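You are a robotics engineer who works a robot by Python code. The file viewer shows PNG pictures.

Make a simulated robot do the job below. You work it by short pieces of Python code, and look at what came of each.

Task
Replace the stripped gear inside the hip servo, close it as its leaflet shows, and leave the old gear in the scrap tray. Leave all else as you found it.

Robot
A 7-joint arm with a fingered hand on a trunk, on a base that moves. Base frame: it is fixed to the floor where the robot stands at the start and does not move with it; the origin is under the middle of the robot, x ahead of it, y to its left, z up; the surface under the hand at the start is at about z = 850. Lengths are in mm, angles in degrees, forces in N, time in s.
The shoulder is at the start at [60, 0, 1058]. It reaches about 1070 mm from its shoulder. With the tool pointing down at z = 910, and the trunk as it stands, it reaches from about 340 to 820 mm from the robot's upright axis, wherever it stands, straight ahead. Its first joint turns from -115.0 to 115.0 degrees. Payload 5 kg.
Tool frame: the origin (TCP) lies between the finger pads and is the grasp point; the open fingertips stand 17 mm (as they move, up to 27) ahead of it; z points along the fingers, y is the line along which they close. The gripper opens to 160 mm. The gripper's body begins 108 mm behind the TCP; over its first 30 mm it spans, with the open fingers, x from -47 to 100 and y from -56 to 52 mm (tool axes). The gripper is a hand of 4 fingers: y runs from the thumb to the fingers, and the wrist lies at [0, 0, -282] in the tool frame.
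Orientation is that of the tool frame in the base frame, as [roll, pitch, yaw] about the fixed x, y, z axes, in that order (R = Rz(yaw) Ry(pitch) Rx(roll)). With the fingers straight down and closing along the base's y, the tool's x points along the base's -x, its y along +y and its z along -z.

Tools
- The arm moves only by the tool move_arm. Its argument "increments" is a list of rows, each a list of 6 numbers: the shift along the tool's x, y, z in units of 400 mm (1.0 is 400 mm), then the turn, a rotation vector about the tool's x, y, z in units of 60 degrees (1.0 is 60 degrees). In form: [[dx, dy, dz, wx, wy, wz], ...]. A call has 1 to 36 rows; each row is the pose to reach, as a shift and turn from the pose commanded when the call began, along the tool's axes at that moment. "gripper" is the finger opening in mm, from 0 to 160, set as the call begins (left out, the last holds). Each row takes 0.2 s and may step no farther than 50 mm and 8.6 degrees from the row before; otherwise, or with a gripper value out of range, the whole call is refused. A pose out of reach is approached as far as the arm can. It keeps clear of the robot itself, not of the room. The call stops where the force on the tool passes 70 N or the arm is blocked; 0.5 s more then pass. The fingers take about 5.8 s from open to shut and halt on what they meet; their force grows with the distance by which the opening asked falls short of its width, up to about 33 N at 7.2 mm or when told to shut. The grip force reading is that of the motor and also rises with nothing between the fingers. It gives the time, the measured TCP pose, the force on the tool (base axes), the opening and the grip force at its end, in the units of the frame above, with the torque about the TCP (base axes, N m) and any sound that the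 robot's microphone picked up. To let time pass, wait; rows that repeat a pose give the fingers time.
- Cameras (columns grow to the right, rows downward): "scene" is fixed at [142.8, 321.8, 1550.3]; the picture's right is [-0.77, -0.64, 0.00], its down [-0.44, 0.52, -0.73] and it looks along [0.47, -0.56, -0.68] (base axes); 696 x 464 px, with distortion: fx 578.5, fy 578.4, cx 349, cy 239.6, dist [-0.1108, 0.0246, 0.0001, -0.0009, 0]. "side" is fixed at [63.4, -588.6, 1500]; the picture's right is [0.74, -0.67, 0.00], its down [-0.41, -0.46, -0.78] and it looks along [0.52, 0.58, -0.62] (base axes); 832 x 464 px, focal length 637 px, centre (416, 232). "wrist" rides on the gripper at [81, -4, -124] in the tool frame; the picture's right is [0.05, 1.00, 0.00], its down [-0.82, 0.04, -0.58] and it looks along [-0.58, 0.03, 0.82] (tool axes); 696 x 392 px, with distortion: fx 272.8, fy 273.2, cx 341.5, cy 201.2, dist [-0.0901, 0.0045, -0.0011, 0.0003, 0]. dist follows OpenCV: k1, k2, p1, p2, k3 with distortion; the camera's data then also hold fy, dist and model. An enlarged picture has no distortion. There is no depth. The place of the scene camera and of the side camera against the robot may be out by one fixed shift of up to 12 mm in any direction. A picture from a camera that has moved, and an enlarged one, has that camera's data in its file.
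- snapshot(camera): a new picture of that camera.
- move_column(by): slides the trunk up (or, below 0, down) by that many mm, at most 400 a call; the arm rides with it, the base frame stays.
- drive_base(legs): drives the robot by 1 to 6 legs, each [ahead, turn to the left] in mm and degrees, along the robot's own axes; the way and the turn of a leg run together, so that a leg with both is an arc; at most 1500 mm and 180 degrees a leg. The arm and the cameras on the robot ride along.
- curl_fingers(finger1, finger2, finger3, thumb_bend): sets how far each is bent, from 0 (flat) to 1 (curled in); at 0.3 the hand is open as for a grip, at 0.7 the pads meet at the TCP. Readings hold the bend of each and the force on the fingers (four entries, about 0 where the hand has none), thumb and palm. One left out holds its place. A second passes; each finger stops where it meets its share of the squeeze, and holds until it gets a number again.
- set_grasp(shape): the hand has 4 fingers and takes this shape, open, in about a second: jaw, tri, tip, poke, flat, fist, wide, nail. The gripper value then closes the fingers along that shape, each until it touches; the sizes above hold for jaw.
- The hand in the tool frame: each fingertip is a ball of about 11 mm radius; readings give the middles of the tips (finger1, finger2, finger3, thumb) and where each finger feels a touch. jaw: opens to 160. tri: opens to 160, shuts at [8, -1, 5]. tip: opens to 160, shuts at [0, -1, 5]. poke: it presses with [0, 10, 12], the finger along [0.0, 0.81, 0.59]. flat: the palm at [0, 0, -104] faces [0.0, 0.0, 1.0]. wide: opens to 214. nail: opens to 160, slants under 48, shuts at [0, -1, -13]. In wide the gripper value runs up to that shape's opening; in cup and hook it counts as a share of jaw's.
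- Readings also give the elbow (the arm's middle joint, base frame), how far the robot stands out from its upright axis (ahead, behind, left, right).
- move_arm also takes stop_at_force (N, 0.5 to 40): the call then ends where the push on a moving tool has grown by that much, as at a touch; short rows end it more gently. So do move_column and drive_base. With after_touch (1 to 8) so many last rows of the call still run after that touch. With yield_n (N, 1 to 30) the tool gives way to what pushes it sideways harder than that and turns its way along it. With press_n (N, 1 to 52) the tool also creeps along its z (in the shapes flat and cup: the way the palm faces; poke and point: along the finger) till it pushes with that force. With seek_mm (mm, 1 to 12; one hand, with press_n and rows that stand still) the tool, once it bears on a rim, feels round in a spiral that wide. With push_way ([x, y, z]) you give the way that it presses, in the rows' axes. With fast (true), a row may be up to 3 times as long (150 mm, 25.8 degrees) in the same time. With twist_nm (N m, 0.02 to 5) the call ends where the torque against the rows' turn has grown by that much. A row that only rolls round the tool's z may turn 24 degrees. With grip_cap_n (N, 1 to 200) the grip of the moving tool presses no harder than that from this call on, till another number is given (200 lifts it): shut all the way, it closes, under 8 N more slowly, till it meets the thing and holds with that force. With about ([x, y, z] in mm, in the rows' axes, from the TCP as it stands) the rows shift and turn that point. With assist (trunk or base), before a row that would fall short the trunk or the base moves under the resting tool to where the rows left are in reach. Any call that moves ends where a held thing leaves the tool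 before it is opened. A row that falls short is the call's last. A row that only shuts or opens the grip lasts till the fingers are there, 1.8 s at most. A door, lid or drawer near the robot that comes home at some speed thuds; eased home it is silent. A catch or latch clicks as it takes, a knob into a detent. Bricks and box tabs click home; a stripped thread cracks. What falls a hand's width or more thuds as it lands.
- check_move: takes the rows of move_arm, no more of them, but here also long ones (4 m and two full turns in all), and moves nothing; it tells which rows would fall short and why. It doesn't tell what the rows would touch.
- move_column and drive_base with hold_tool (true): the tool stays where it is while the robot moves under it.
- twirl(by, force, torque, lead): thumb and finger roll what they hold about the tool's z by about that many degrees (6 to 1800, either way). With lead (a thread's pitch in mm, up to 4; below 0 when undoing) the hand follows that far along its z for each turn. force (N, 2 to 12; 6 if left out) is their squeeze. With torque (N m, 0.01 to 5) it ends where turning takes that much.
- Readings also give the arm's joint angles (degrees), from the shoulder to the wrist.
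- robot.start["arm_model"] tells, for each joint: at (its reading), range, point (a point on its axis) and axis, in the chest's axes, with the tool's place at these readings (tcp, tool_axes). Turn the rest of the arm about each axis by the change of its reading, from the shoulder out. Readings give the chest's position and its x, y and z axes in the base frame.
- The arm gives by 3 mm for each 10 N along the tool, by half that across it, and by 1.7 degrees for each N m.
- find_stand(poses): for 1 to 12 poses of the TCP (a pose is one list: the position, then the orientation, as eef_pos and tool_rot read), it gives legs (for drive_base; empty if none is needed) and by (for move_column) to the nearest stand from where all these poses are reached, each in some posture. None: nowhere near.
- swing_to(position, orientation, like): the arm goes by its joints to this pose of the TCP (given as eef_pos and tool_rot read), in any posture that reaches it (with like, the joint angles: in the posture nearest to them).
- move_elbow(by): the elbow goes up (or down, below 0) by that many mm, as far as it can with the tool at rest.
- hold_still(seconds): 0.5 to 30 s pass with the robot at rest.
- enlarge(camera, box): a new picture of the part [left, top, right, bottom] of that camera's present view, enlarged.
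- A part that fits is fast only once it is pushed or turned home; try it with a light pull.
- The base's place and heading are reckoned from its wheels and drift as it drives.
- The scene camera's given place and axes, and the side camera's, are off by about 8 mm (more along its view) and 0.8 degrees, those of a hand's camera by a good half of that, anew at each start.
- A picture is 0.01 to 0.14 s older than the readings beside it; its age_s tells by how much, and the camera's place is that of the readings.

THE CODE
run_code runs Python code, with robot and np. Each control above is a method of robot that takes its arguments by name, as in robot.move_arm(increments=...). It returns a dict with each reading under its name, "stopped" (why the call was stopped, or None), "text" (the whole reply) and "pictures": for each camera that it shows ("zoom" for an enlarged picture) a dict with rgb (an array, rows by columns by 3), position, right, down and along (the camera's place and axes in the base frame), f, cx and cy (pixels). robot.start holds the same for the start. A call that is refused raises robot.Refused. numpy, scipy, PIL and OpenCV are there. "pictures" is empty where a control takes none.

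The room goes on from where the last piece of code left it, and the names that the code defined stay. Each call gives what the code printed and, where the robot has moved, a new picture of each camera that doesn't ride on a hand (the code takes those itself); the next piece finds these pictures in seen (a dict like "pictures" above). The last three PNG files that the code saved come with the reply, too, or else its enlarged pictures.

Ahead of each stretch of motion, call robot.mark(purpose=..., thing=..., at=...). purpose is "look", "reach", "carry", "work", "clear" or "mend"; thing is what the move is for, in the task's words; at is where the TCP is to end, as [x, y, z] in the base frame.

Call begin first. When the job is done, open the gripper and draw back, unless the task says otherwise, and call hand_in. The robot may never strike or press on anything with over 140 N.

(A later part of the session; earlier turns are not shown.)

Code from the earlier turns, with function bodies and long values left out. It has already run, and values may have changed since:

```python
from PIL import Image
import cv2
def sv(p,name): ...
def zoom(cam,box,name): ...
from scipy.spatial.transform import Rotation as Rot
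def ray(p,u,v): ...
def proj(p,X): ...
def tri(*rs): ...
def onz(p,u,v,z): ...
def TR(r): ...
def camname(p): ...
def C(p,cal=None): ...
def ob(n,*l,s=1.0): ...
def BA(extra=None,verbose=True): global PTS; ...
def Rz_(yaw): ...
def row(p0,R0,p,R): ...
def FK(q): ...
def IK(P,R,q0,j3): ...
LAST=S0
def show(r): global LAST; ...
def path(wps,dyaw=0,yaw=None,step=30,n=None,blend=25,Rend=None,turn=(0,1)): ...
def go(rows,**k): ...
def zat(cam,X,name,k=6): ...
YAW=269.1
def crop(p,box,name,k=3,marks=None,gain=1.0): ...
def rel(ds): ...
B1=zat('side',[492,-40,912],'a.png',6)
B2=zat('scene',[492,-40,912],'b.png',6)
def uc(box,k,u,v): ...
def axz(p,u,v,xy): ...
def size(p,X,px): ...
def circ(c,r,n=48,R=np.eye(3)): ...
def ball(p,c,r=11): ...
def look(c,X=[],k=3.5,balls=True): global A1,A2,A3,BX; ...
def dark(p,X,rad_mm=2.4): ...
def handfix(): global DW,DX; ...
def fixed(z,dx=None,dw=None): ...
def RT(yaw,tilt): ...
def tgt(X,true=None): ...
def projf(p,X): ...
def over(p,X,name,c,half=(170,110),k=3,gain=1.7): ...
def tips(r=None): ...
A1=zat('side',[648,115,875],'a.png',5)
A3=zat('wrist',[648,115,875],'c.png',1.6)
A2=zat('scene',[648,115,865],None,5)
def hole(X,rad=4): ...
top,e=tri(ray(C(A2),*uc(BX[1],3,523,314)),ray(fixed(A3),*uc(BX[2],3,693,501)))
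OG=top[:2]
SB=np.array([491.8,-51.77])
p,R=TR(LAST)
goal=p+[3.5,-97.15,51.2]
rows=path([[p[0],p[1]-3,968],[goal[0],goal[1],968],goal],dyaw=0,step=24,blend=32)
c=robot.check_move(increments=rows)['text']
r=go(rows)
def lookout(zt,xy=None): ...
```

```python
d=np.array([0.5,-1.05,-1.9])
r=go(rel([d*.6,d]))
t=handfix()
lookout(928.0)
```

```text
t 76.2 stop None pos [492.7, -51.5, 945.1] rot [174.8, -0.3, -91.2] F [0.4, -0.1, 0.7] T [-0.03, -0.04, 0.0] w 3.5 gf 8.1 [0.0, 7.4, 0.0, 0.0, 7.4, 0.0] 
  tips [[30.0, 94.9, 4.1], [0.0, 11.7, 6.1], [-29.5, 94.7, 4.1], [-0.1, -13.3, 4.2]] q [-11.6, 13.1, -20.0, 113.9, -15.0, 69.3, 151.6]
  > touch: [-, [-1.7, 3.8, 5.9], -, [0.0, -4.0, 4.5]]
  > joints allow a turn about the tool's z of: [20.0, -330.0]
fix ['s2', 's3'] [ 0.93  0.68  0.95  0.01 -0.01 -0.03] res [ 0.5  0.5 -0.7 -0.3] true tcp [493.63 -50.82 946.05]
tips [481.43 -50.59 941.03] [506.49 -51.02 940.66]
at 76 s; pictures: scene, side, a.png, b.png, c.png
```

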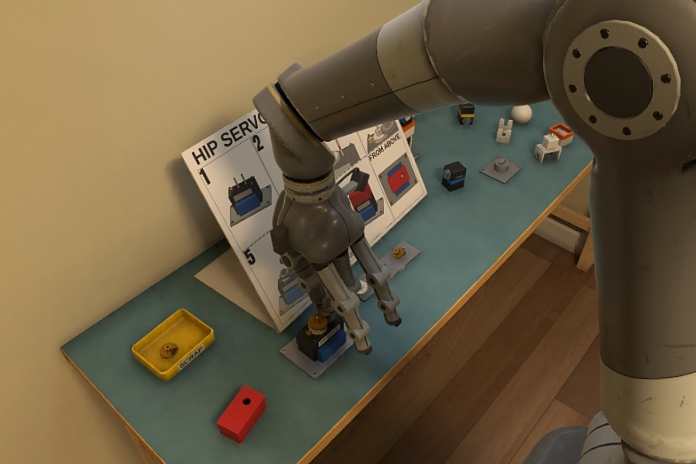

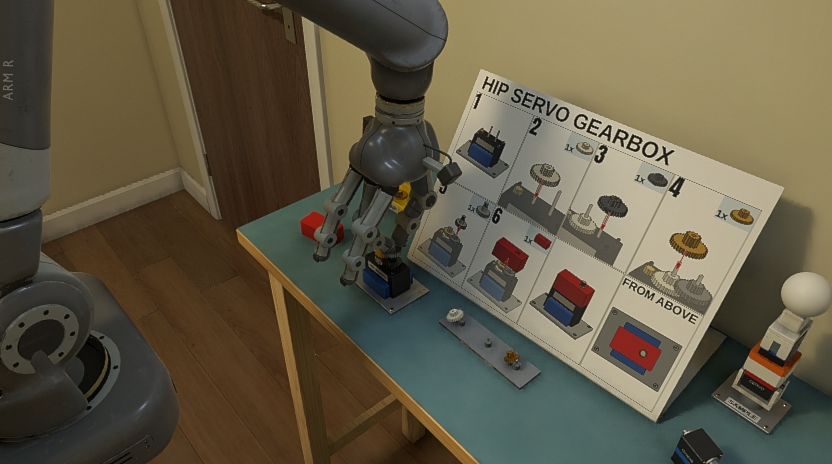

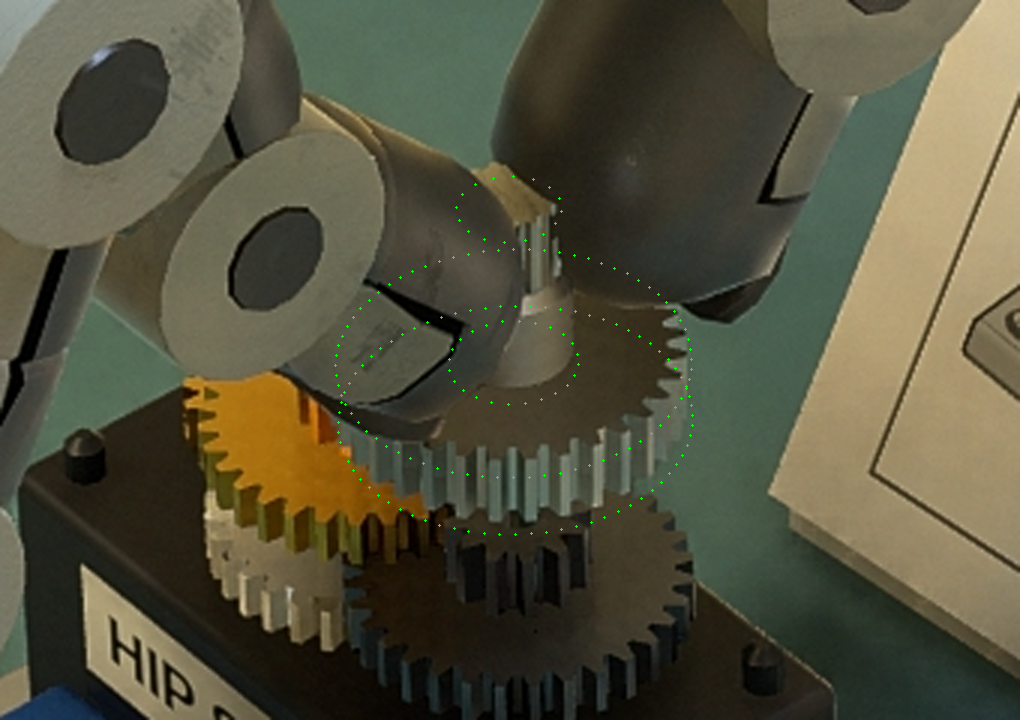

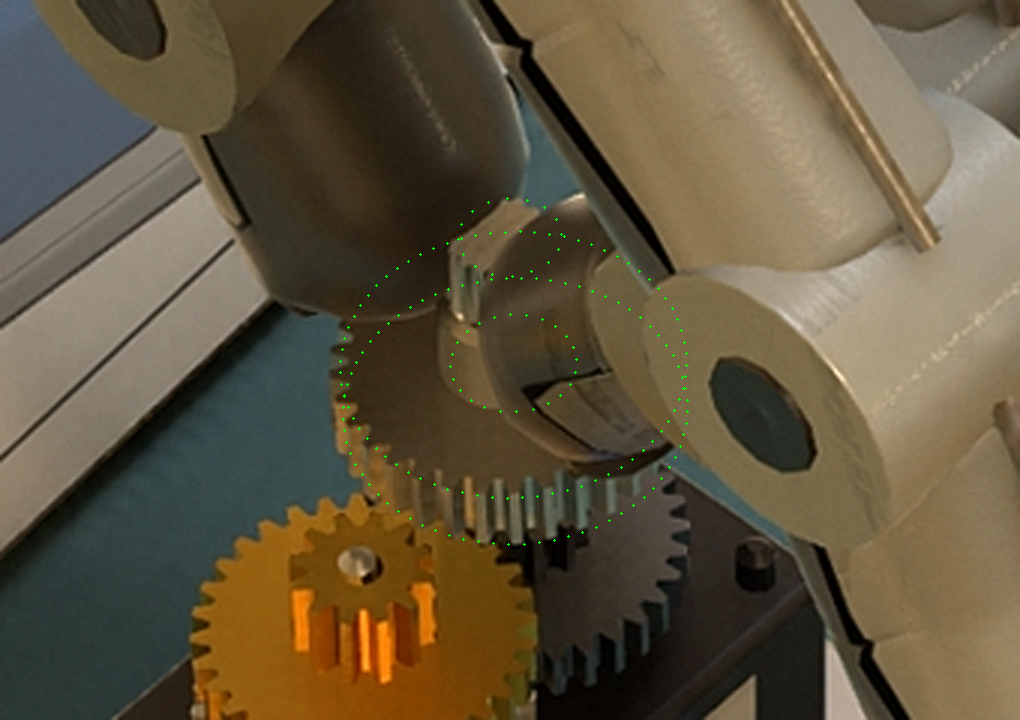

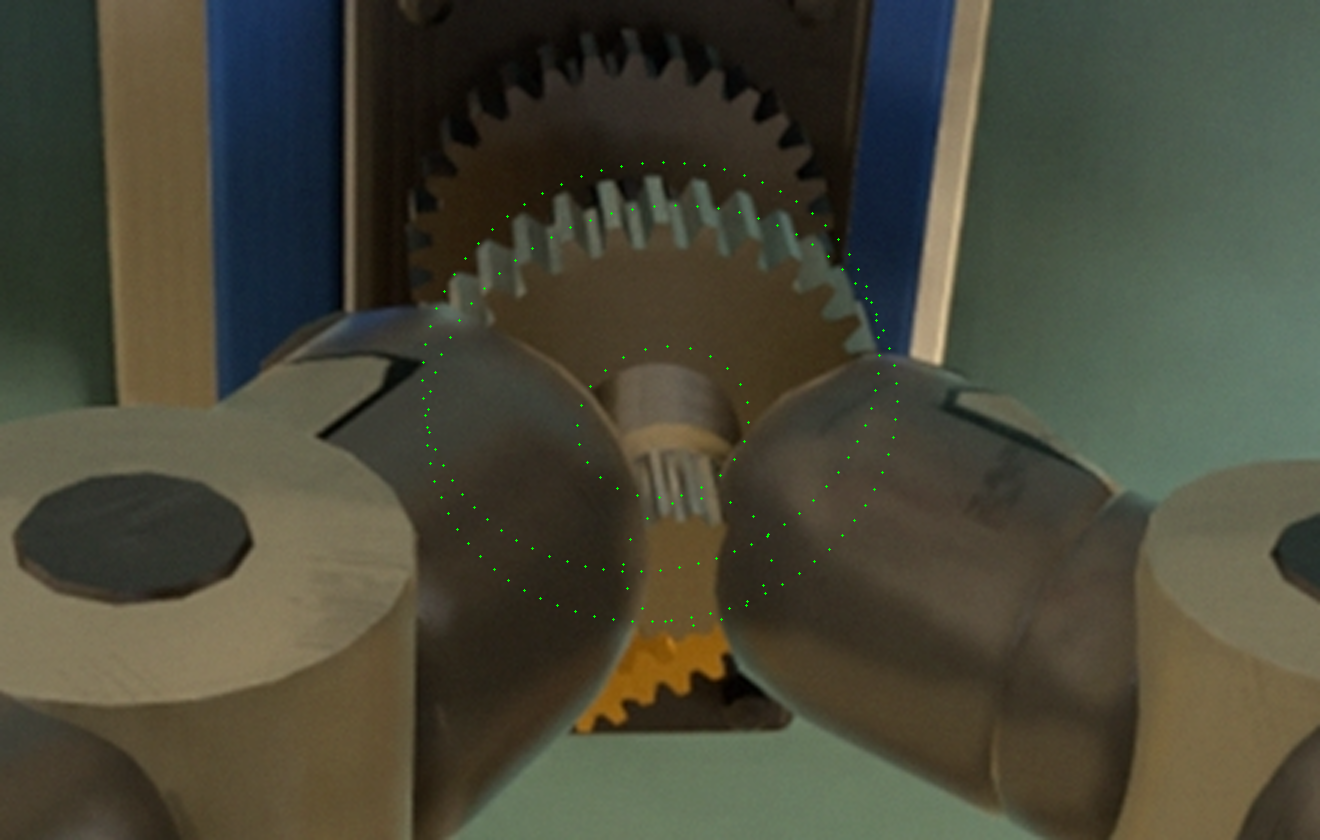

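```python
d=np.array([-0.3,-0.85,-1.2])
r=go(rel([d*.7,d]))
t=handfix()
lookout(927.5)
```

```text
t 76.7 stop None pos [493.7, -54.0, 944.1] rot [174.8, -0.3, -91.2] F [0.7, 0.4, -0.1] T [0.03, 0.02, 0.03] w 3.5 gf 8.0 [0.0, 7.4, 0.0, 0.1, 7.6, 0.0] 
  tips [[30.0, 94.9, 4.1], [0.0, 11.7, 6.1], [-29.5, 94.7, 4.1], [-0.1, -13.3, 4.2]] q [-11.4, 13.2, -20.1, 114.0, -14.9, 69.0, 151.4]
  > touch: [-, [-1.1, 4.3, 6.3], -, [0.2, -4.0, 5.4]]
  > joints allow a turn about the tool's z of: [20.0, -330.0]
fix ['s2', 's3'] [ 0.06 -0.01  0.7  -0.01  0.01 -0.03] res [ 0.5  0.3 -0.5 -0.2] true tcp [493.76 -54.01 944.8 ]
tips [481.55 -53.78 939.78] [506.62 -54.2  939.41]
at 77 s; pictures: scene, side, a.png, b.png, c.png
```

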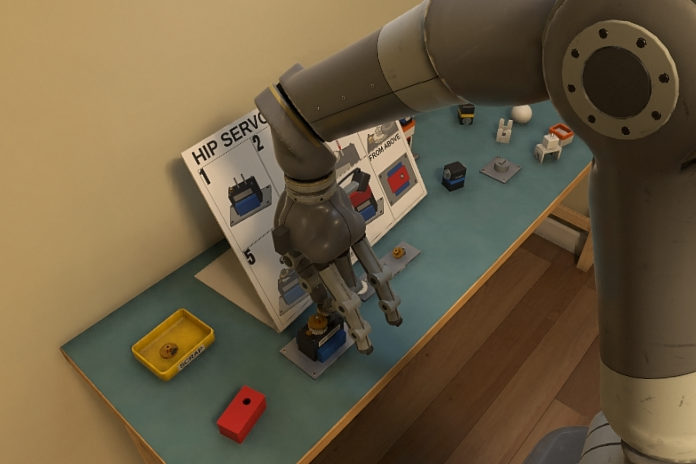

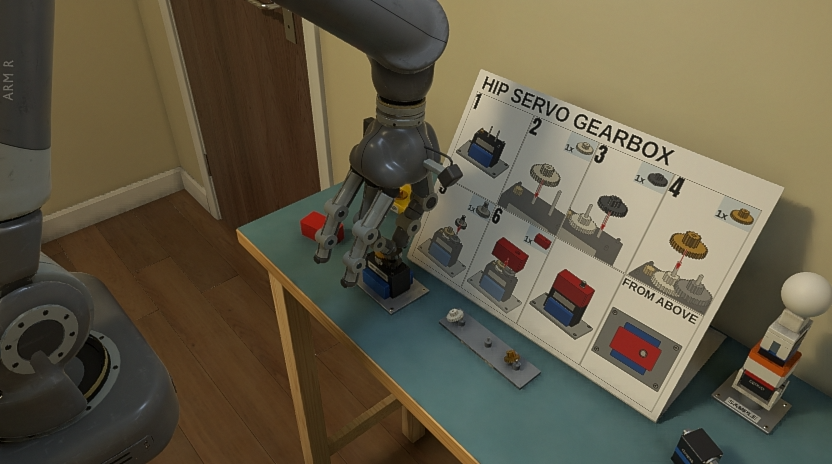

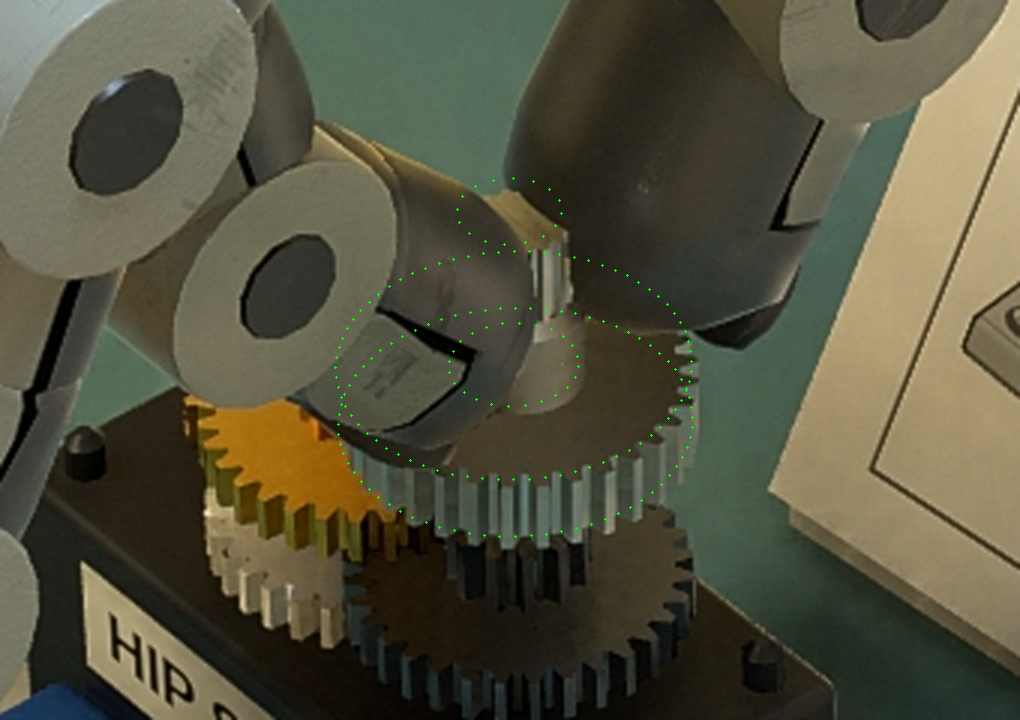

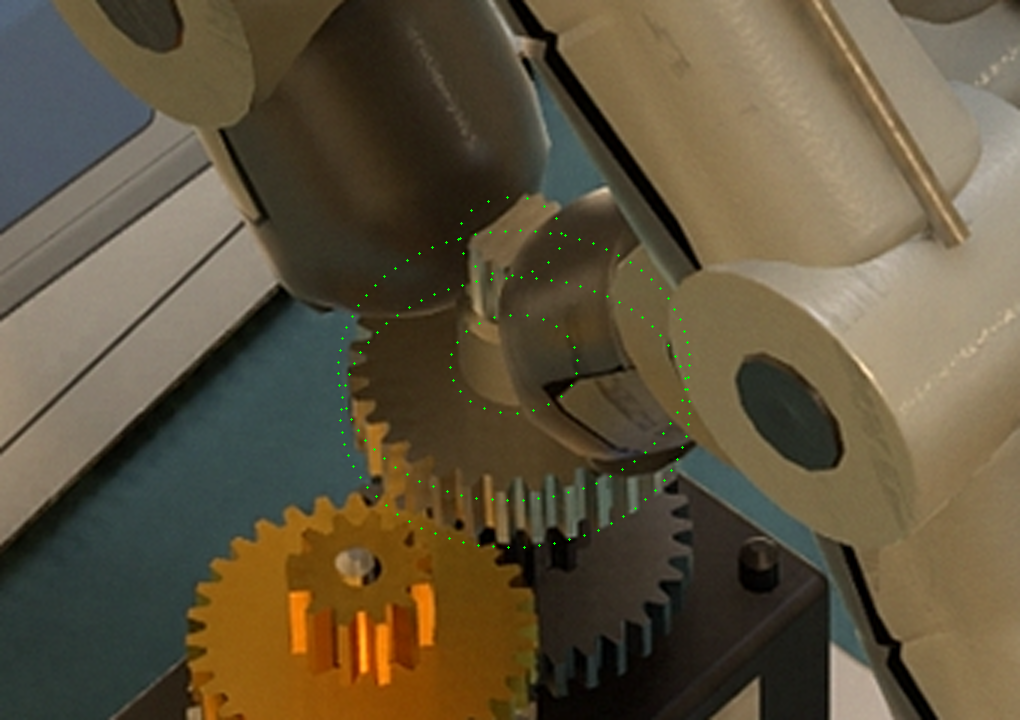

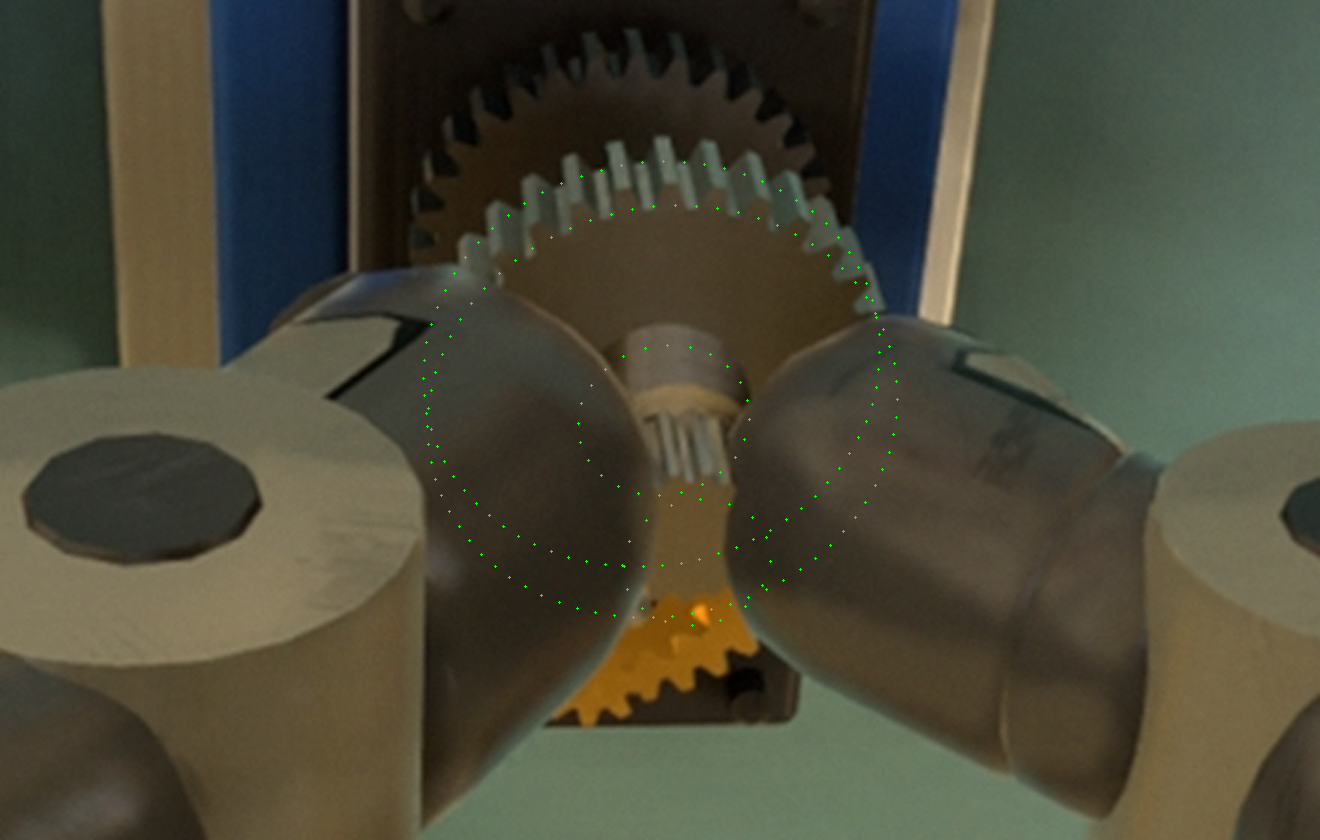

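```python
robot.mark(purpose='work',thing='output gear',at=[493.5,-53,935])
r=go(rel([[0.1,0.7,-z] for z in (0.2,0.8,1.6,2.5,3.5,4.5)]),stop_at_force=2.5)
t=handfix()
lookout(922.6)
```

```text
t 78.3 stop None pos [493.9, -51.9, 940.2] rot [174.8, -0.3, -91.1] F [0.4, -0.8, 0.3] T [-0.03, 0.0, 0.04] w 3.5 gf 8.3 [0.1, 7.6, 0.0, 0.0, 7.3, 0.1] 
  tips [[30.0, 94.9, 4.1], [0.0, 11.7, 6.1], [-29.5, 94.7, 4.1], [-0.1, -13.3, 4.2]] q [-11.4, 13.7, -20.0, 114.1, -14.5, 68.4, 151.6]
  > touch: [-, [-1.5, 5.7, 6.0], -, [-0.1, -3.0, 5.6]]
  > joints allow a turn about the tool's z of: [20.0, -340.0]
fix ['s2', 's3'] [ 0.32  0.53  1.39  0.01  0.   -0.04] res [ 0.6  0.6 -0.6 -0.3] true tcp [494.22 -51.37 941.59]
tips [482.02 -51.16 936.57] [507.08 -51.54 936.2 ]
at 78 s; pictures: scene, side, a.png, b.png, c.png
```

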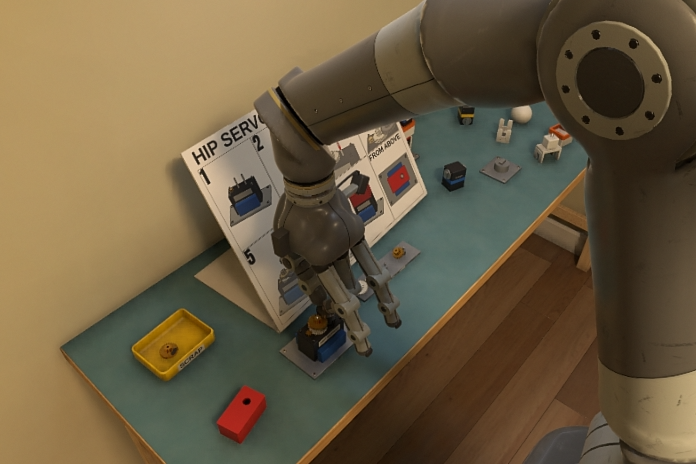

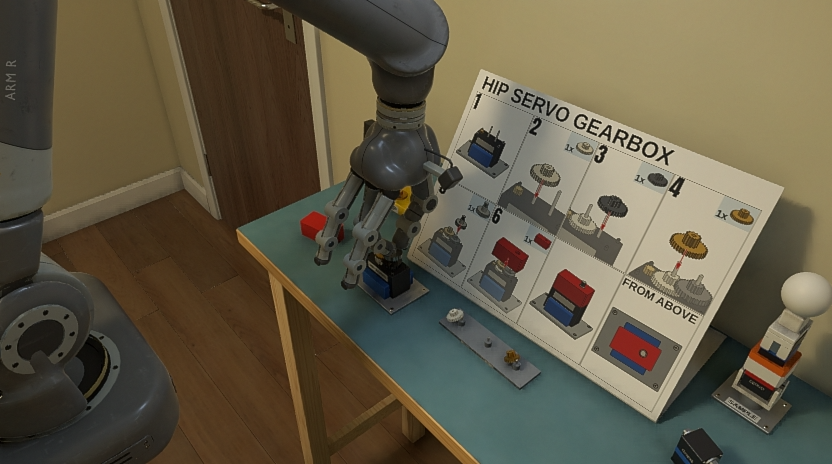

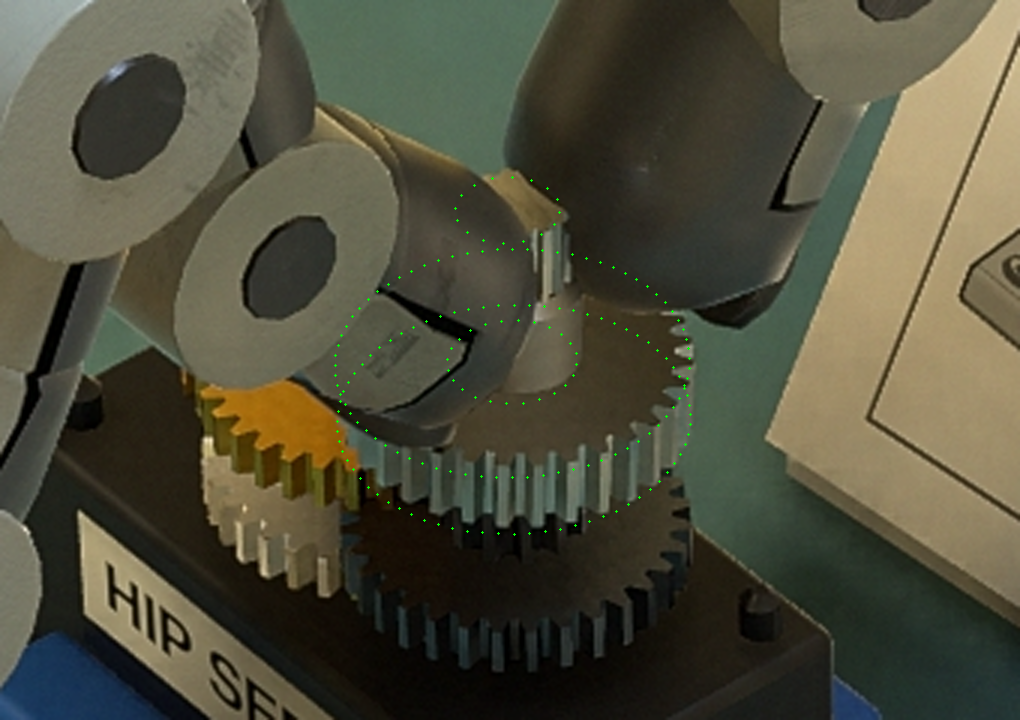

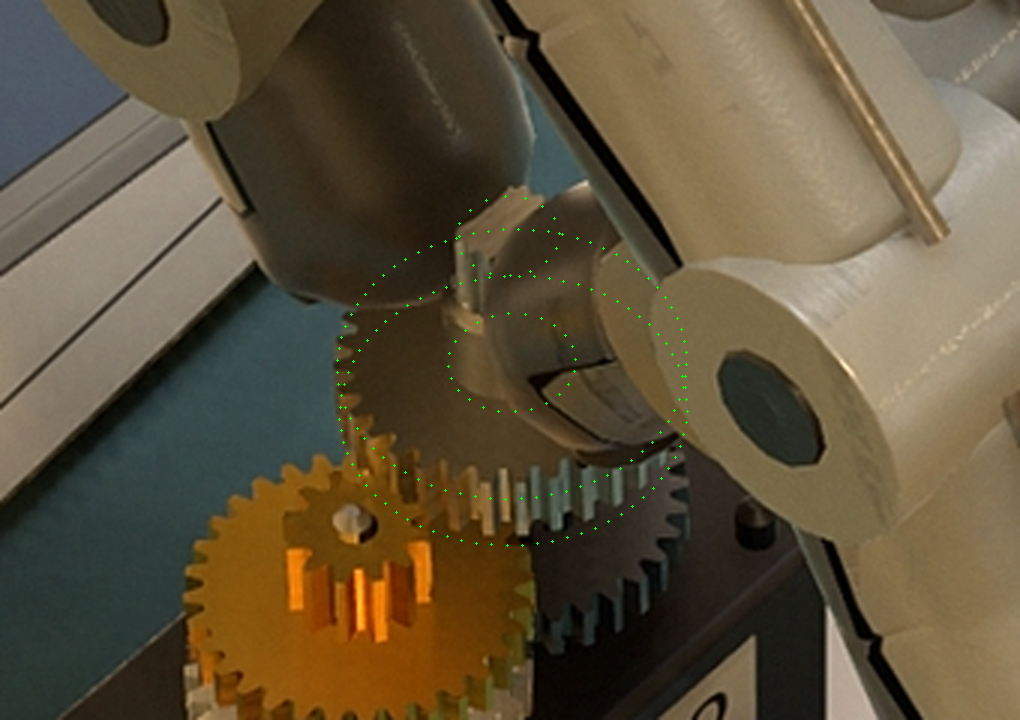

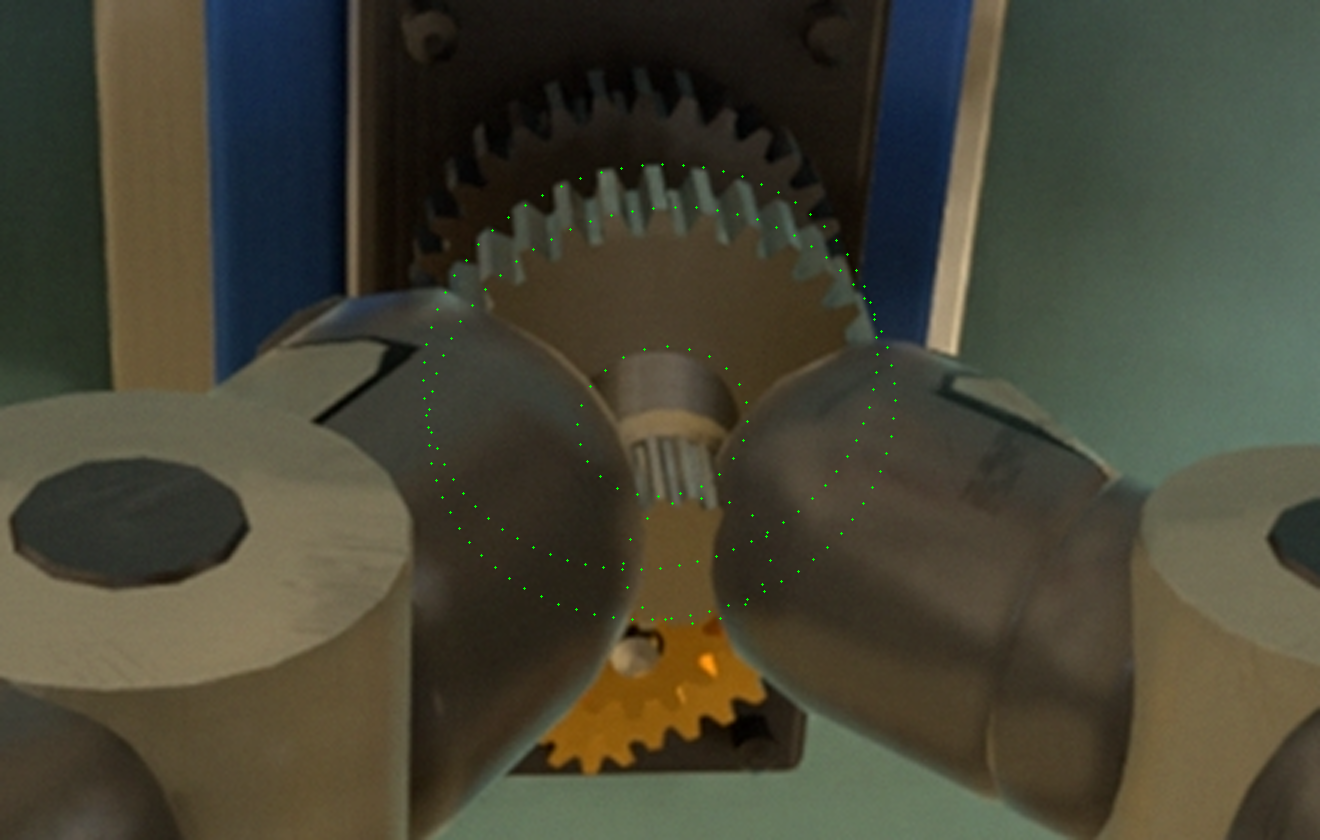

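```python
r=go(rel([[-0.2,0,-z] for z in (1.5,3,4,5,5.8,6.5)]),stop_at_force=3)
t=handfix()
lookout(918.3)
```

```text
t 79.9 stop stopped in row 6: the force on the tool changed by as much as was asked; the commanded pose now lies on the row's line, as far along as the tool got pos [494.3, -52.7, 935.3] rot [174.8, -0.3, -91.2] F [0.3, 0.7, 0.3] T [0.01, 0.05, 0.0] w 3.3 gf 7.9 [0.0, 7.8, 0.0, 0.1, 8.0, 0.0] 
  tips [[30.0, 94.9, 4.1], [0.0, 11.7, 6.1], [-29.5, 94.7, 4.1], [0.3, -12.5, 3.8]] q [-11.4, 14.0, -20.0, 114.5, -14.1, 67.5, 151.7]
  > touch: [-, [-2.1, 4.9, 6.2], -, [-0.1, -3.1, 6.0]]
  > joints allow a turn about the tool's z of: [20.0, -340.0]
  > stopped in row 6: the force on the tool changed by as much as was asked; the commanded pose now lies on the row's line, as far along as the tool got
fix ['s2', 's3'] [ 0.75 -0.34  0.89 -0.02  0.   -0.08] res [ 0.6  0.9 -0.8 -0.8] true tcp [495.05 -53.04 936.19]
tips [482.85 -52.81 931.17] [507.14 -53.62 931.27]
at 80 s; pictures: scene, side, a.png, b.png, c.png
```

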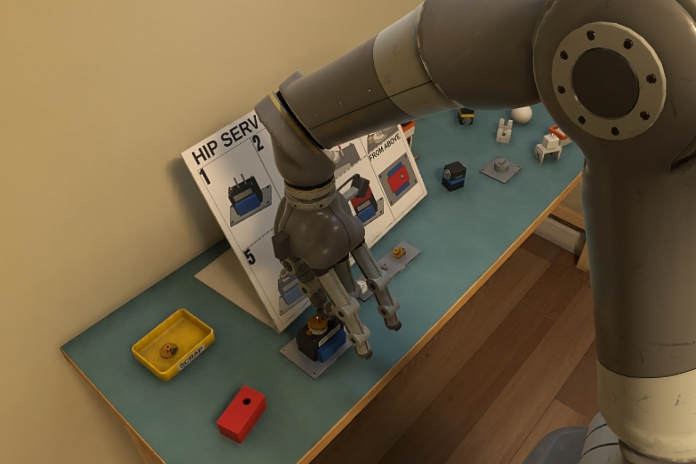

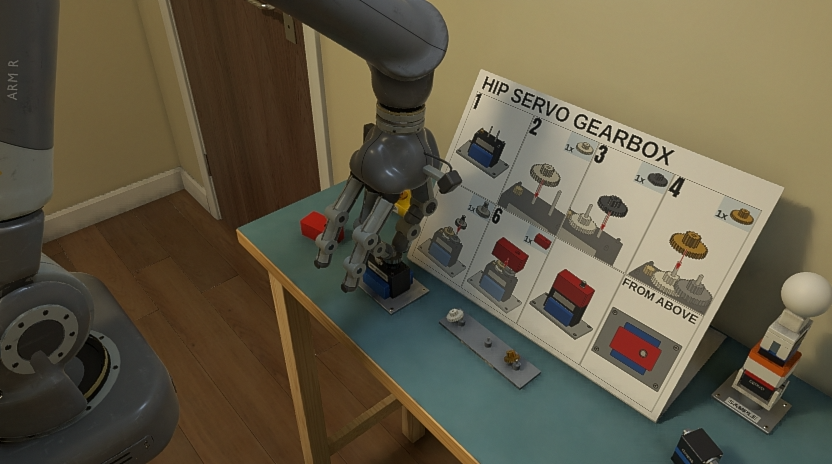

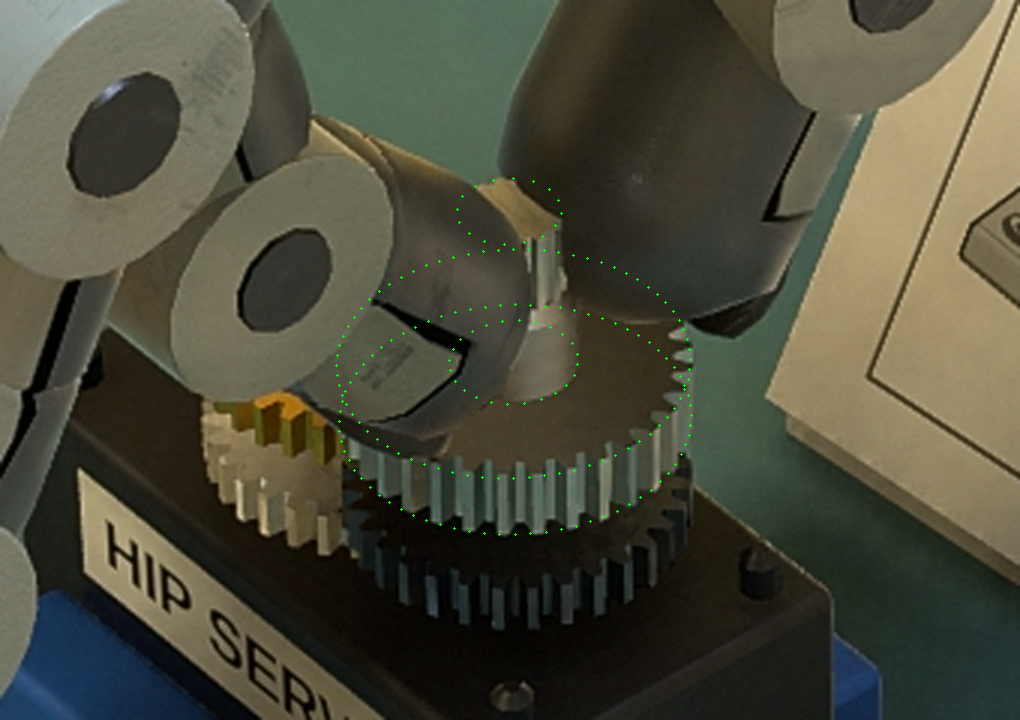

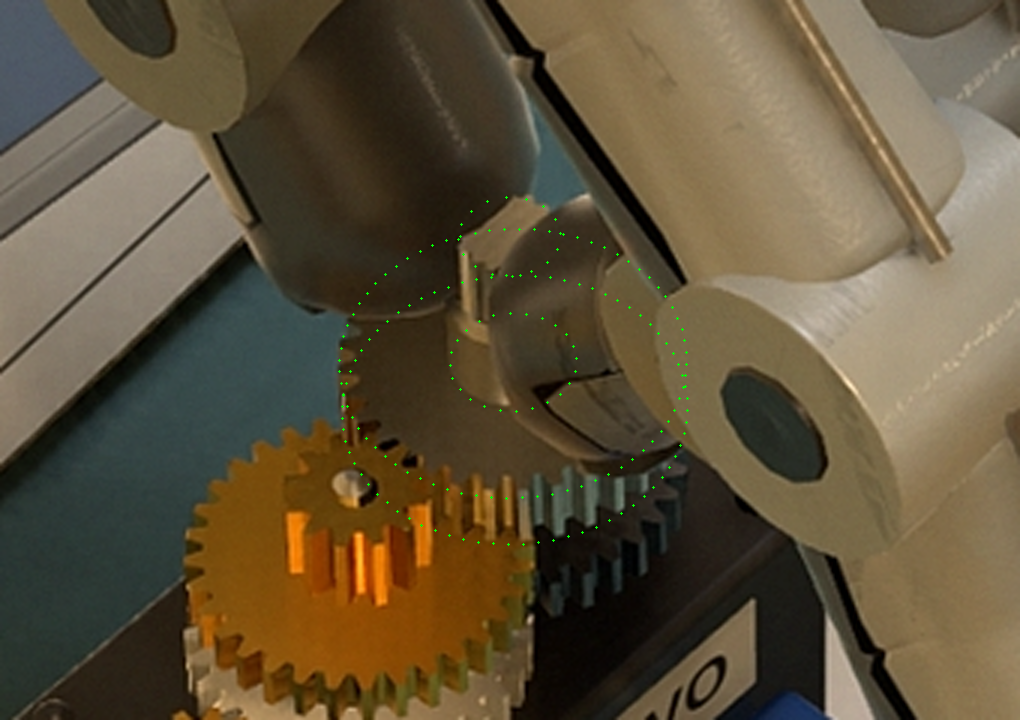

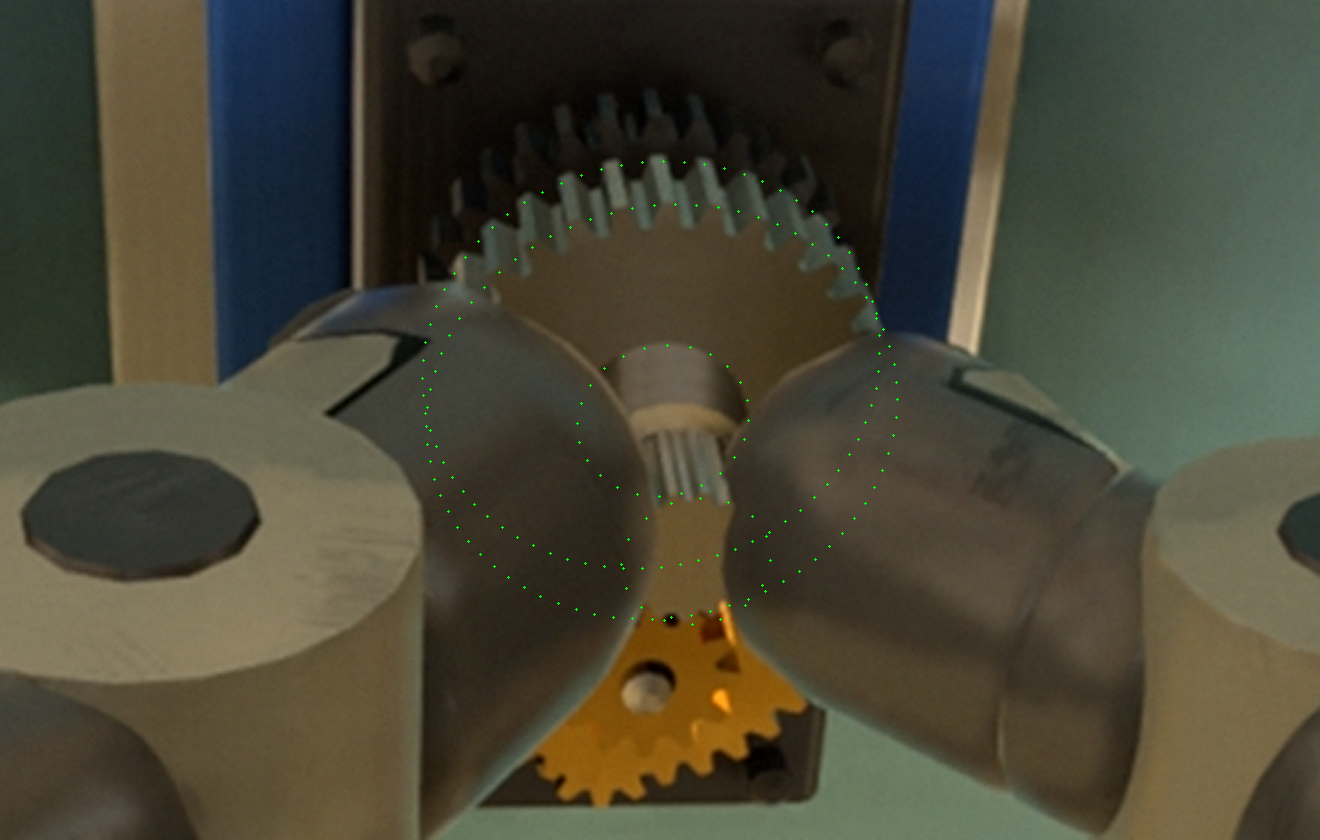

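```python
CV=zat('scene',[487,118,870],'c.png',6)
robot.mark(purpose='clear',thing='output gear',at=[493,-50,965])
r=go([[0]*6],gripper=20)
robot.mark(purpose='reach',thing='cover of the hip servo',at=[486.8,117.5,870])
rows=path([[494,-52.5,972],[487,110,968],[486.8,117.5,940]],dyaw=15.4,yaw=284.2,step=26,blend=26,turn=(0.15,1))
c=robot.check_move(increments=rows)['text'];assert c.startswith('every row'),c
r=go(rows,gripper=70)
r=show(robot.set_grasp(shape='jaw'))
E1=zat('side',[492,-40,912],None,6);E2=zat('scene',[492,-40,912],None,6)
def pair(a,b,box,name,k=3):
    f=lambda p:cv2.resize(np.clip(p['rgb'][box[1]:box[3],box[0]:box[2]]*1.6,0,255).astype(np.uint8),None,fx=k,fy=k,interpolation=cv2.INTER_CUBIC)
    Image.fromarray(np.hstack([f(a),f(b)])).save(name)
pair(B1,E1,[300,160,550,370],'a.png');pair(B2,E2,[220,110,470,390],'b.png')
```

```text
t 81.4 stop None pos [494.3, -52.7, 935.1] rot [174.8, -0.3, -91.2] F [-0.4, 0.2, -0.8] T [0.02, 0.0, 0.0] w 20.0 gf 0.0 [0.0, 0.0, 0.1, 0.0, 0.0, 0.0] 
  tips [[29.7, 124.3, -14.8], [-0.8, 20.2, 5.8], [-30.2, 124.6, -15.1], [-0.2, -23.4, 3.9]] q [-11.4, 14.0, -20.0, 114.5, -14.1, 67.5, 151.7]
  > mean force: [-0.06, -0.12, 0.66]
  > joints allow a turn about the tool's z of: [20.0, -340.0]
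t 84.1 stop None pos [485.4, 117.8, 940.5] rot [-179.9, 0.2, -75.8] F [0.2, -0.3, 0.1] T [0.01, 0.0, 0.02] w 69.9 gf 0.0 [0.0, 0.0, 0.0, 0.1, 0.0, 0.1] 
  tips [[29.9, 125.3, -15.2], [-0.4, 44.8, 6.6], [-30.4, 123.3, -14.6], [-0.2, -48.2, 4.0]] q [-24.7, 10.2, -10.2, 117.7, -13.9, 61.1, 162.4]
  > joints allow a turn about the tool's z of: [10.0, -340.0]
t 85.0 stop None pos [485.8, 117.9, 940.0] rot [-179.8, 0.2, -75.9] F [-0.2, 0.2, -0.8] T [0.0, 0.02, -0.01] w 159.7 gf 0.1 [0.1, 0.1, 0.0, 0.1, 0.1, 0.0] 
  tips [[30.0, 90.3, 6.4], [0.4, 88.7, 6.5], [-30.6, 92.5, 6.0], [0.5, -89.4, 5.0]] q [-24.6, 10.2, -10.2, 117.7, -13.8, 61.0, 162.4]
at 85 s; pictures: scene, side, c.png, a.png, b.png
```

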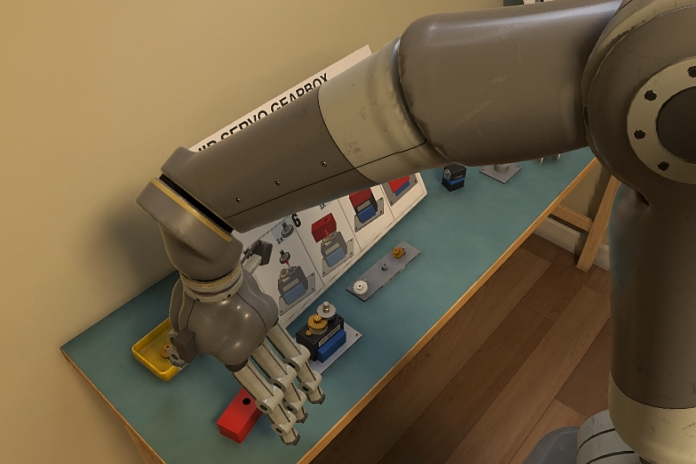

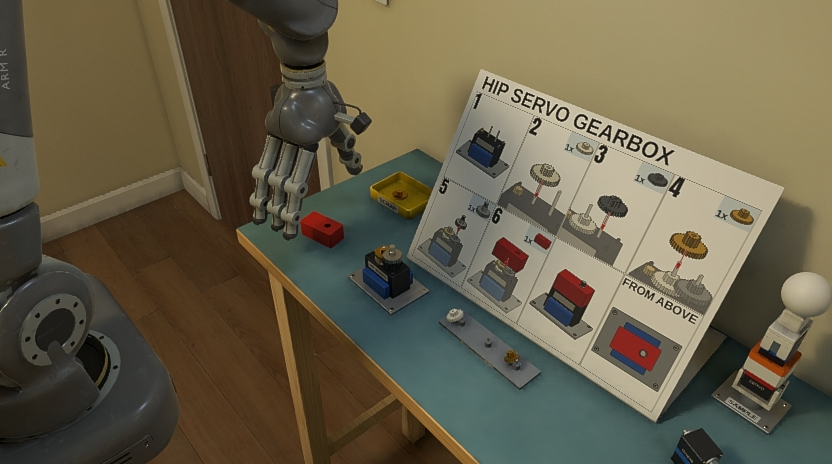

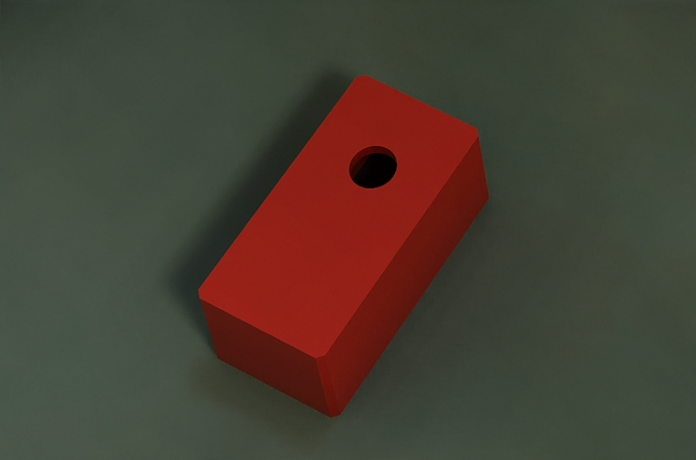

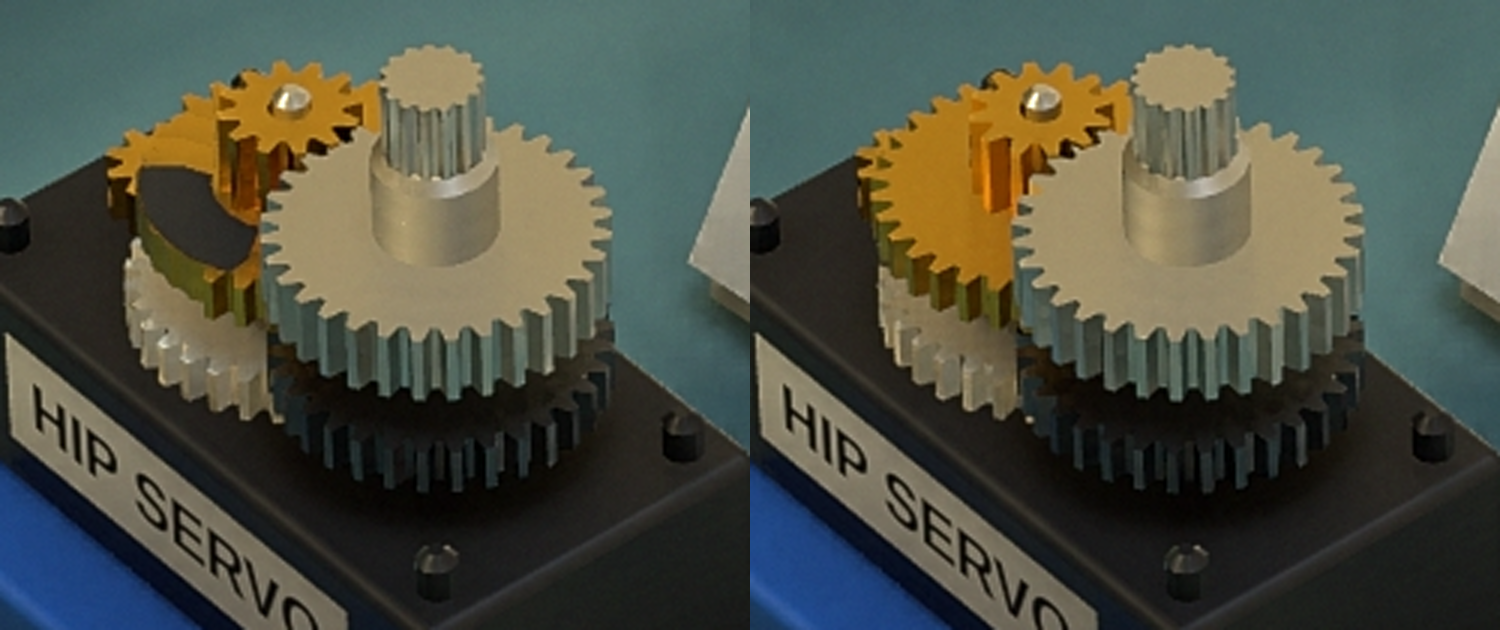

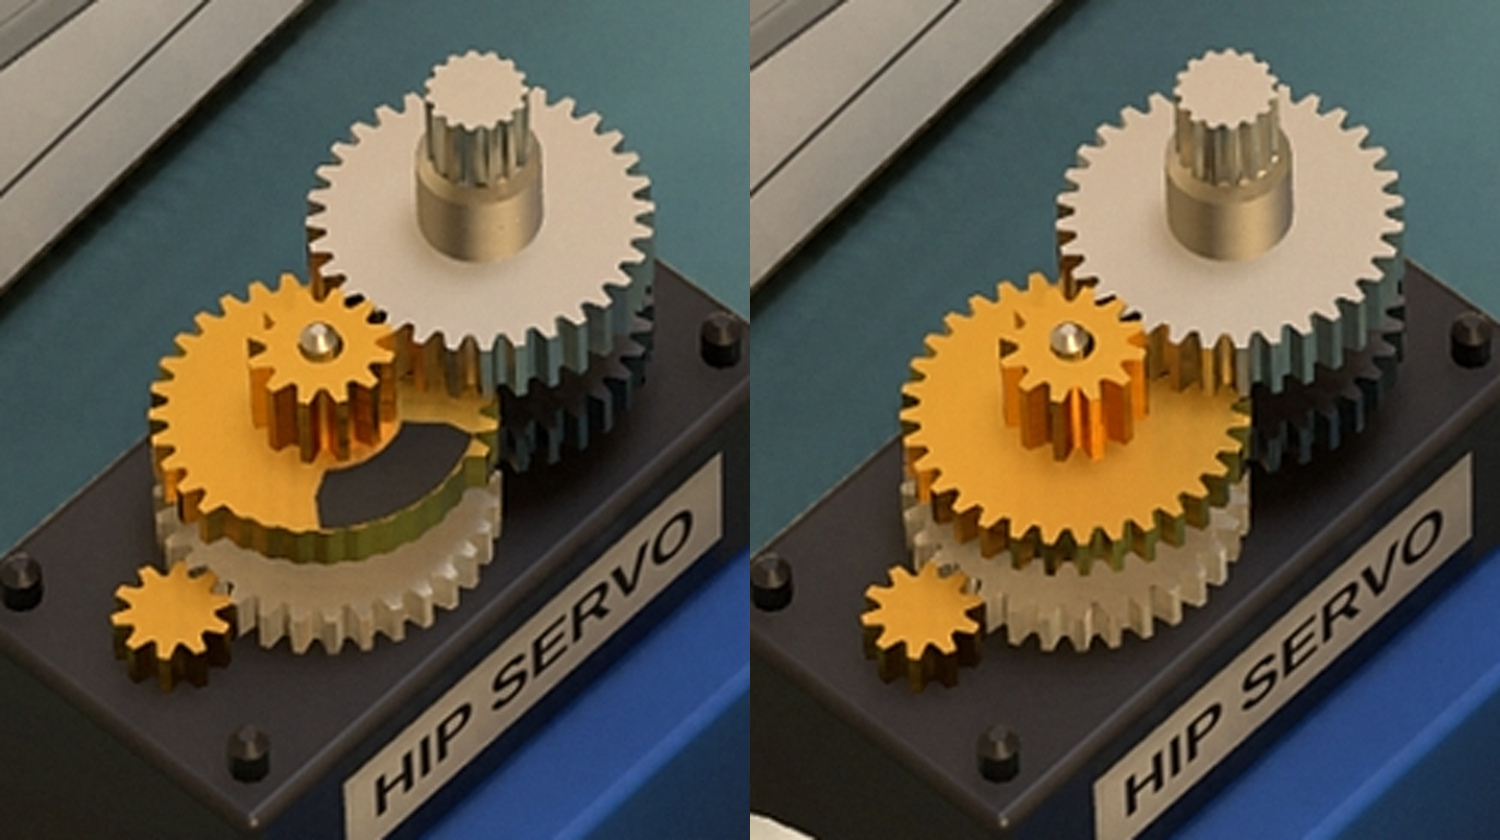

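```python
CVs=zat('side',[487,118,870],None,6)
K=np.array([onz(C(CV),u,v,879.3) for u,v in [(361,75),(477.5,133),(322,357),(199,294)]]);print(K,onz(C(CV),373,167,879.3))
cc=K.mean(0);ax=(K[2]+K[3]-K[0]-K[1])/2;cyaw=np.degrees(np.arctan2(-ax[0],ax[1]));print(cc,np.linalg.norm(ax),cyaw)
def covmodel(c,yaw,rx=0,ry=0,bottom=True):
    a,b,h=16.9,31.7,1.3
    V=np.array([[a-h,b],[a,b-h],[a,-b+h],[a-h,-b],[-a+h,-b],[-a,-b+h],[-a,b-h],[-a+h,b]])
    P=[]
    for i in range(8):
        A,B=V[i],V[(i+1)%8];n=max(1,int(np.linalg.norm(A-B)/3))
        for t in np.arange(n)/n:
            P.append([*(A+(B-A)*t),0])
            if bottom: P.append([*(A+(B-A)*t),-27.6])
    P=np.vstack([P,circ([0,-12.6,0],5.4,24)])
    return P@Rot.from_euler('xyz',[rx,ry,yaw],degrees=True).as_matrix().T+c
Rg=Rz_(270+cyaw)
goal=np.array([cc[0],cc[1],871.3])+Rg@np.array([0,1.0,0])
rows=path([goal],Rend=Rg,n=17)
c=robot.check_move(increments=rows)['text'];assert c.startswith('every row'),c
r=go(rows,gripper=48)
def lookcov(c,yaw,rx=0,ry=0,extra=[]):
    global A1,A2,A3,BX
    m=np.array(c)-[0,0,16]
    A1=zat('side',m,None,6);A2=zat('scene',m,None,6);A3=zat('wrist',m-[0,5,0],None,2.4);BX=[]
    for A,n,h in((A1,'a.png',(200,200)),(A2,'b.png',(200,200)),(A3,'c.png',(200,195))):
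        BX.append(over(A,[covmodel(c,yaw,rx,ry)]+extra,n,m,h,gain=1.5))
DX=np.zeros(3);DW=np.zeros(3)
print(goal);lookcov(cc,cyaw)
```

```text
[[509.55  93.02 879.3 ]
 [477.84  85.9  879.3 ]
 [463.23 146.01 879.3 ]
 [495.03 153.72 879.3 ]] [489.46 107.46 879.3 ]
[486.41 119.66 879.3 ] 62.128511194409455 13.554879614112538
t 88.9 stop None pos [484.7, 116.5, 870.5] rot [179.6, 0.0, -76.3] F [-1.0, 0.3, 0.1] T [0.0, 0.03, 0.02] w 47.6 gf 0.1 [0.0, 0.0, 0.0, 0.0, 0.1, 0.1] 
  tips [[29.1, 33.8, 5.9], [-0.4, 34.4, 5.6], [-30.3, 34.0, 6.9], [-0.8, -36.4, 3.6]] q [-24.4, 16.9, -10.0, 121.0, -8.8, 49.8, 164.9]
  > joints allow a turn about the tool's z of: [10.0, -360.0]
[485.44 119.43 871.3 ]
at 89 s; pictures: scene, side, a.png, b.png, c.png
```

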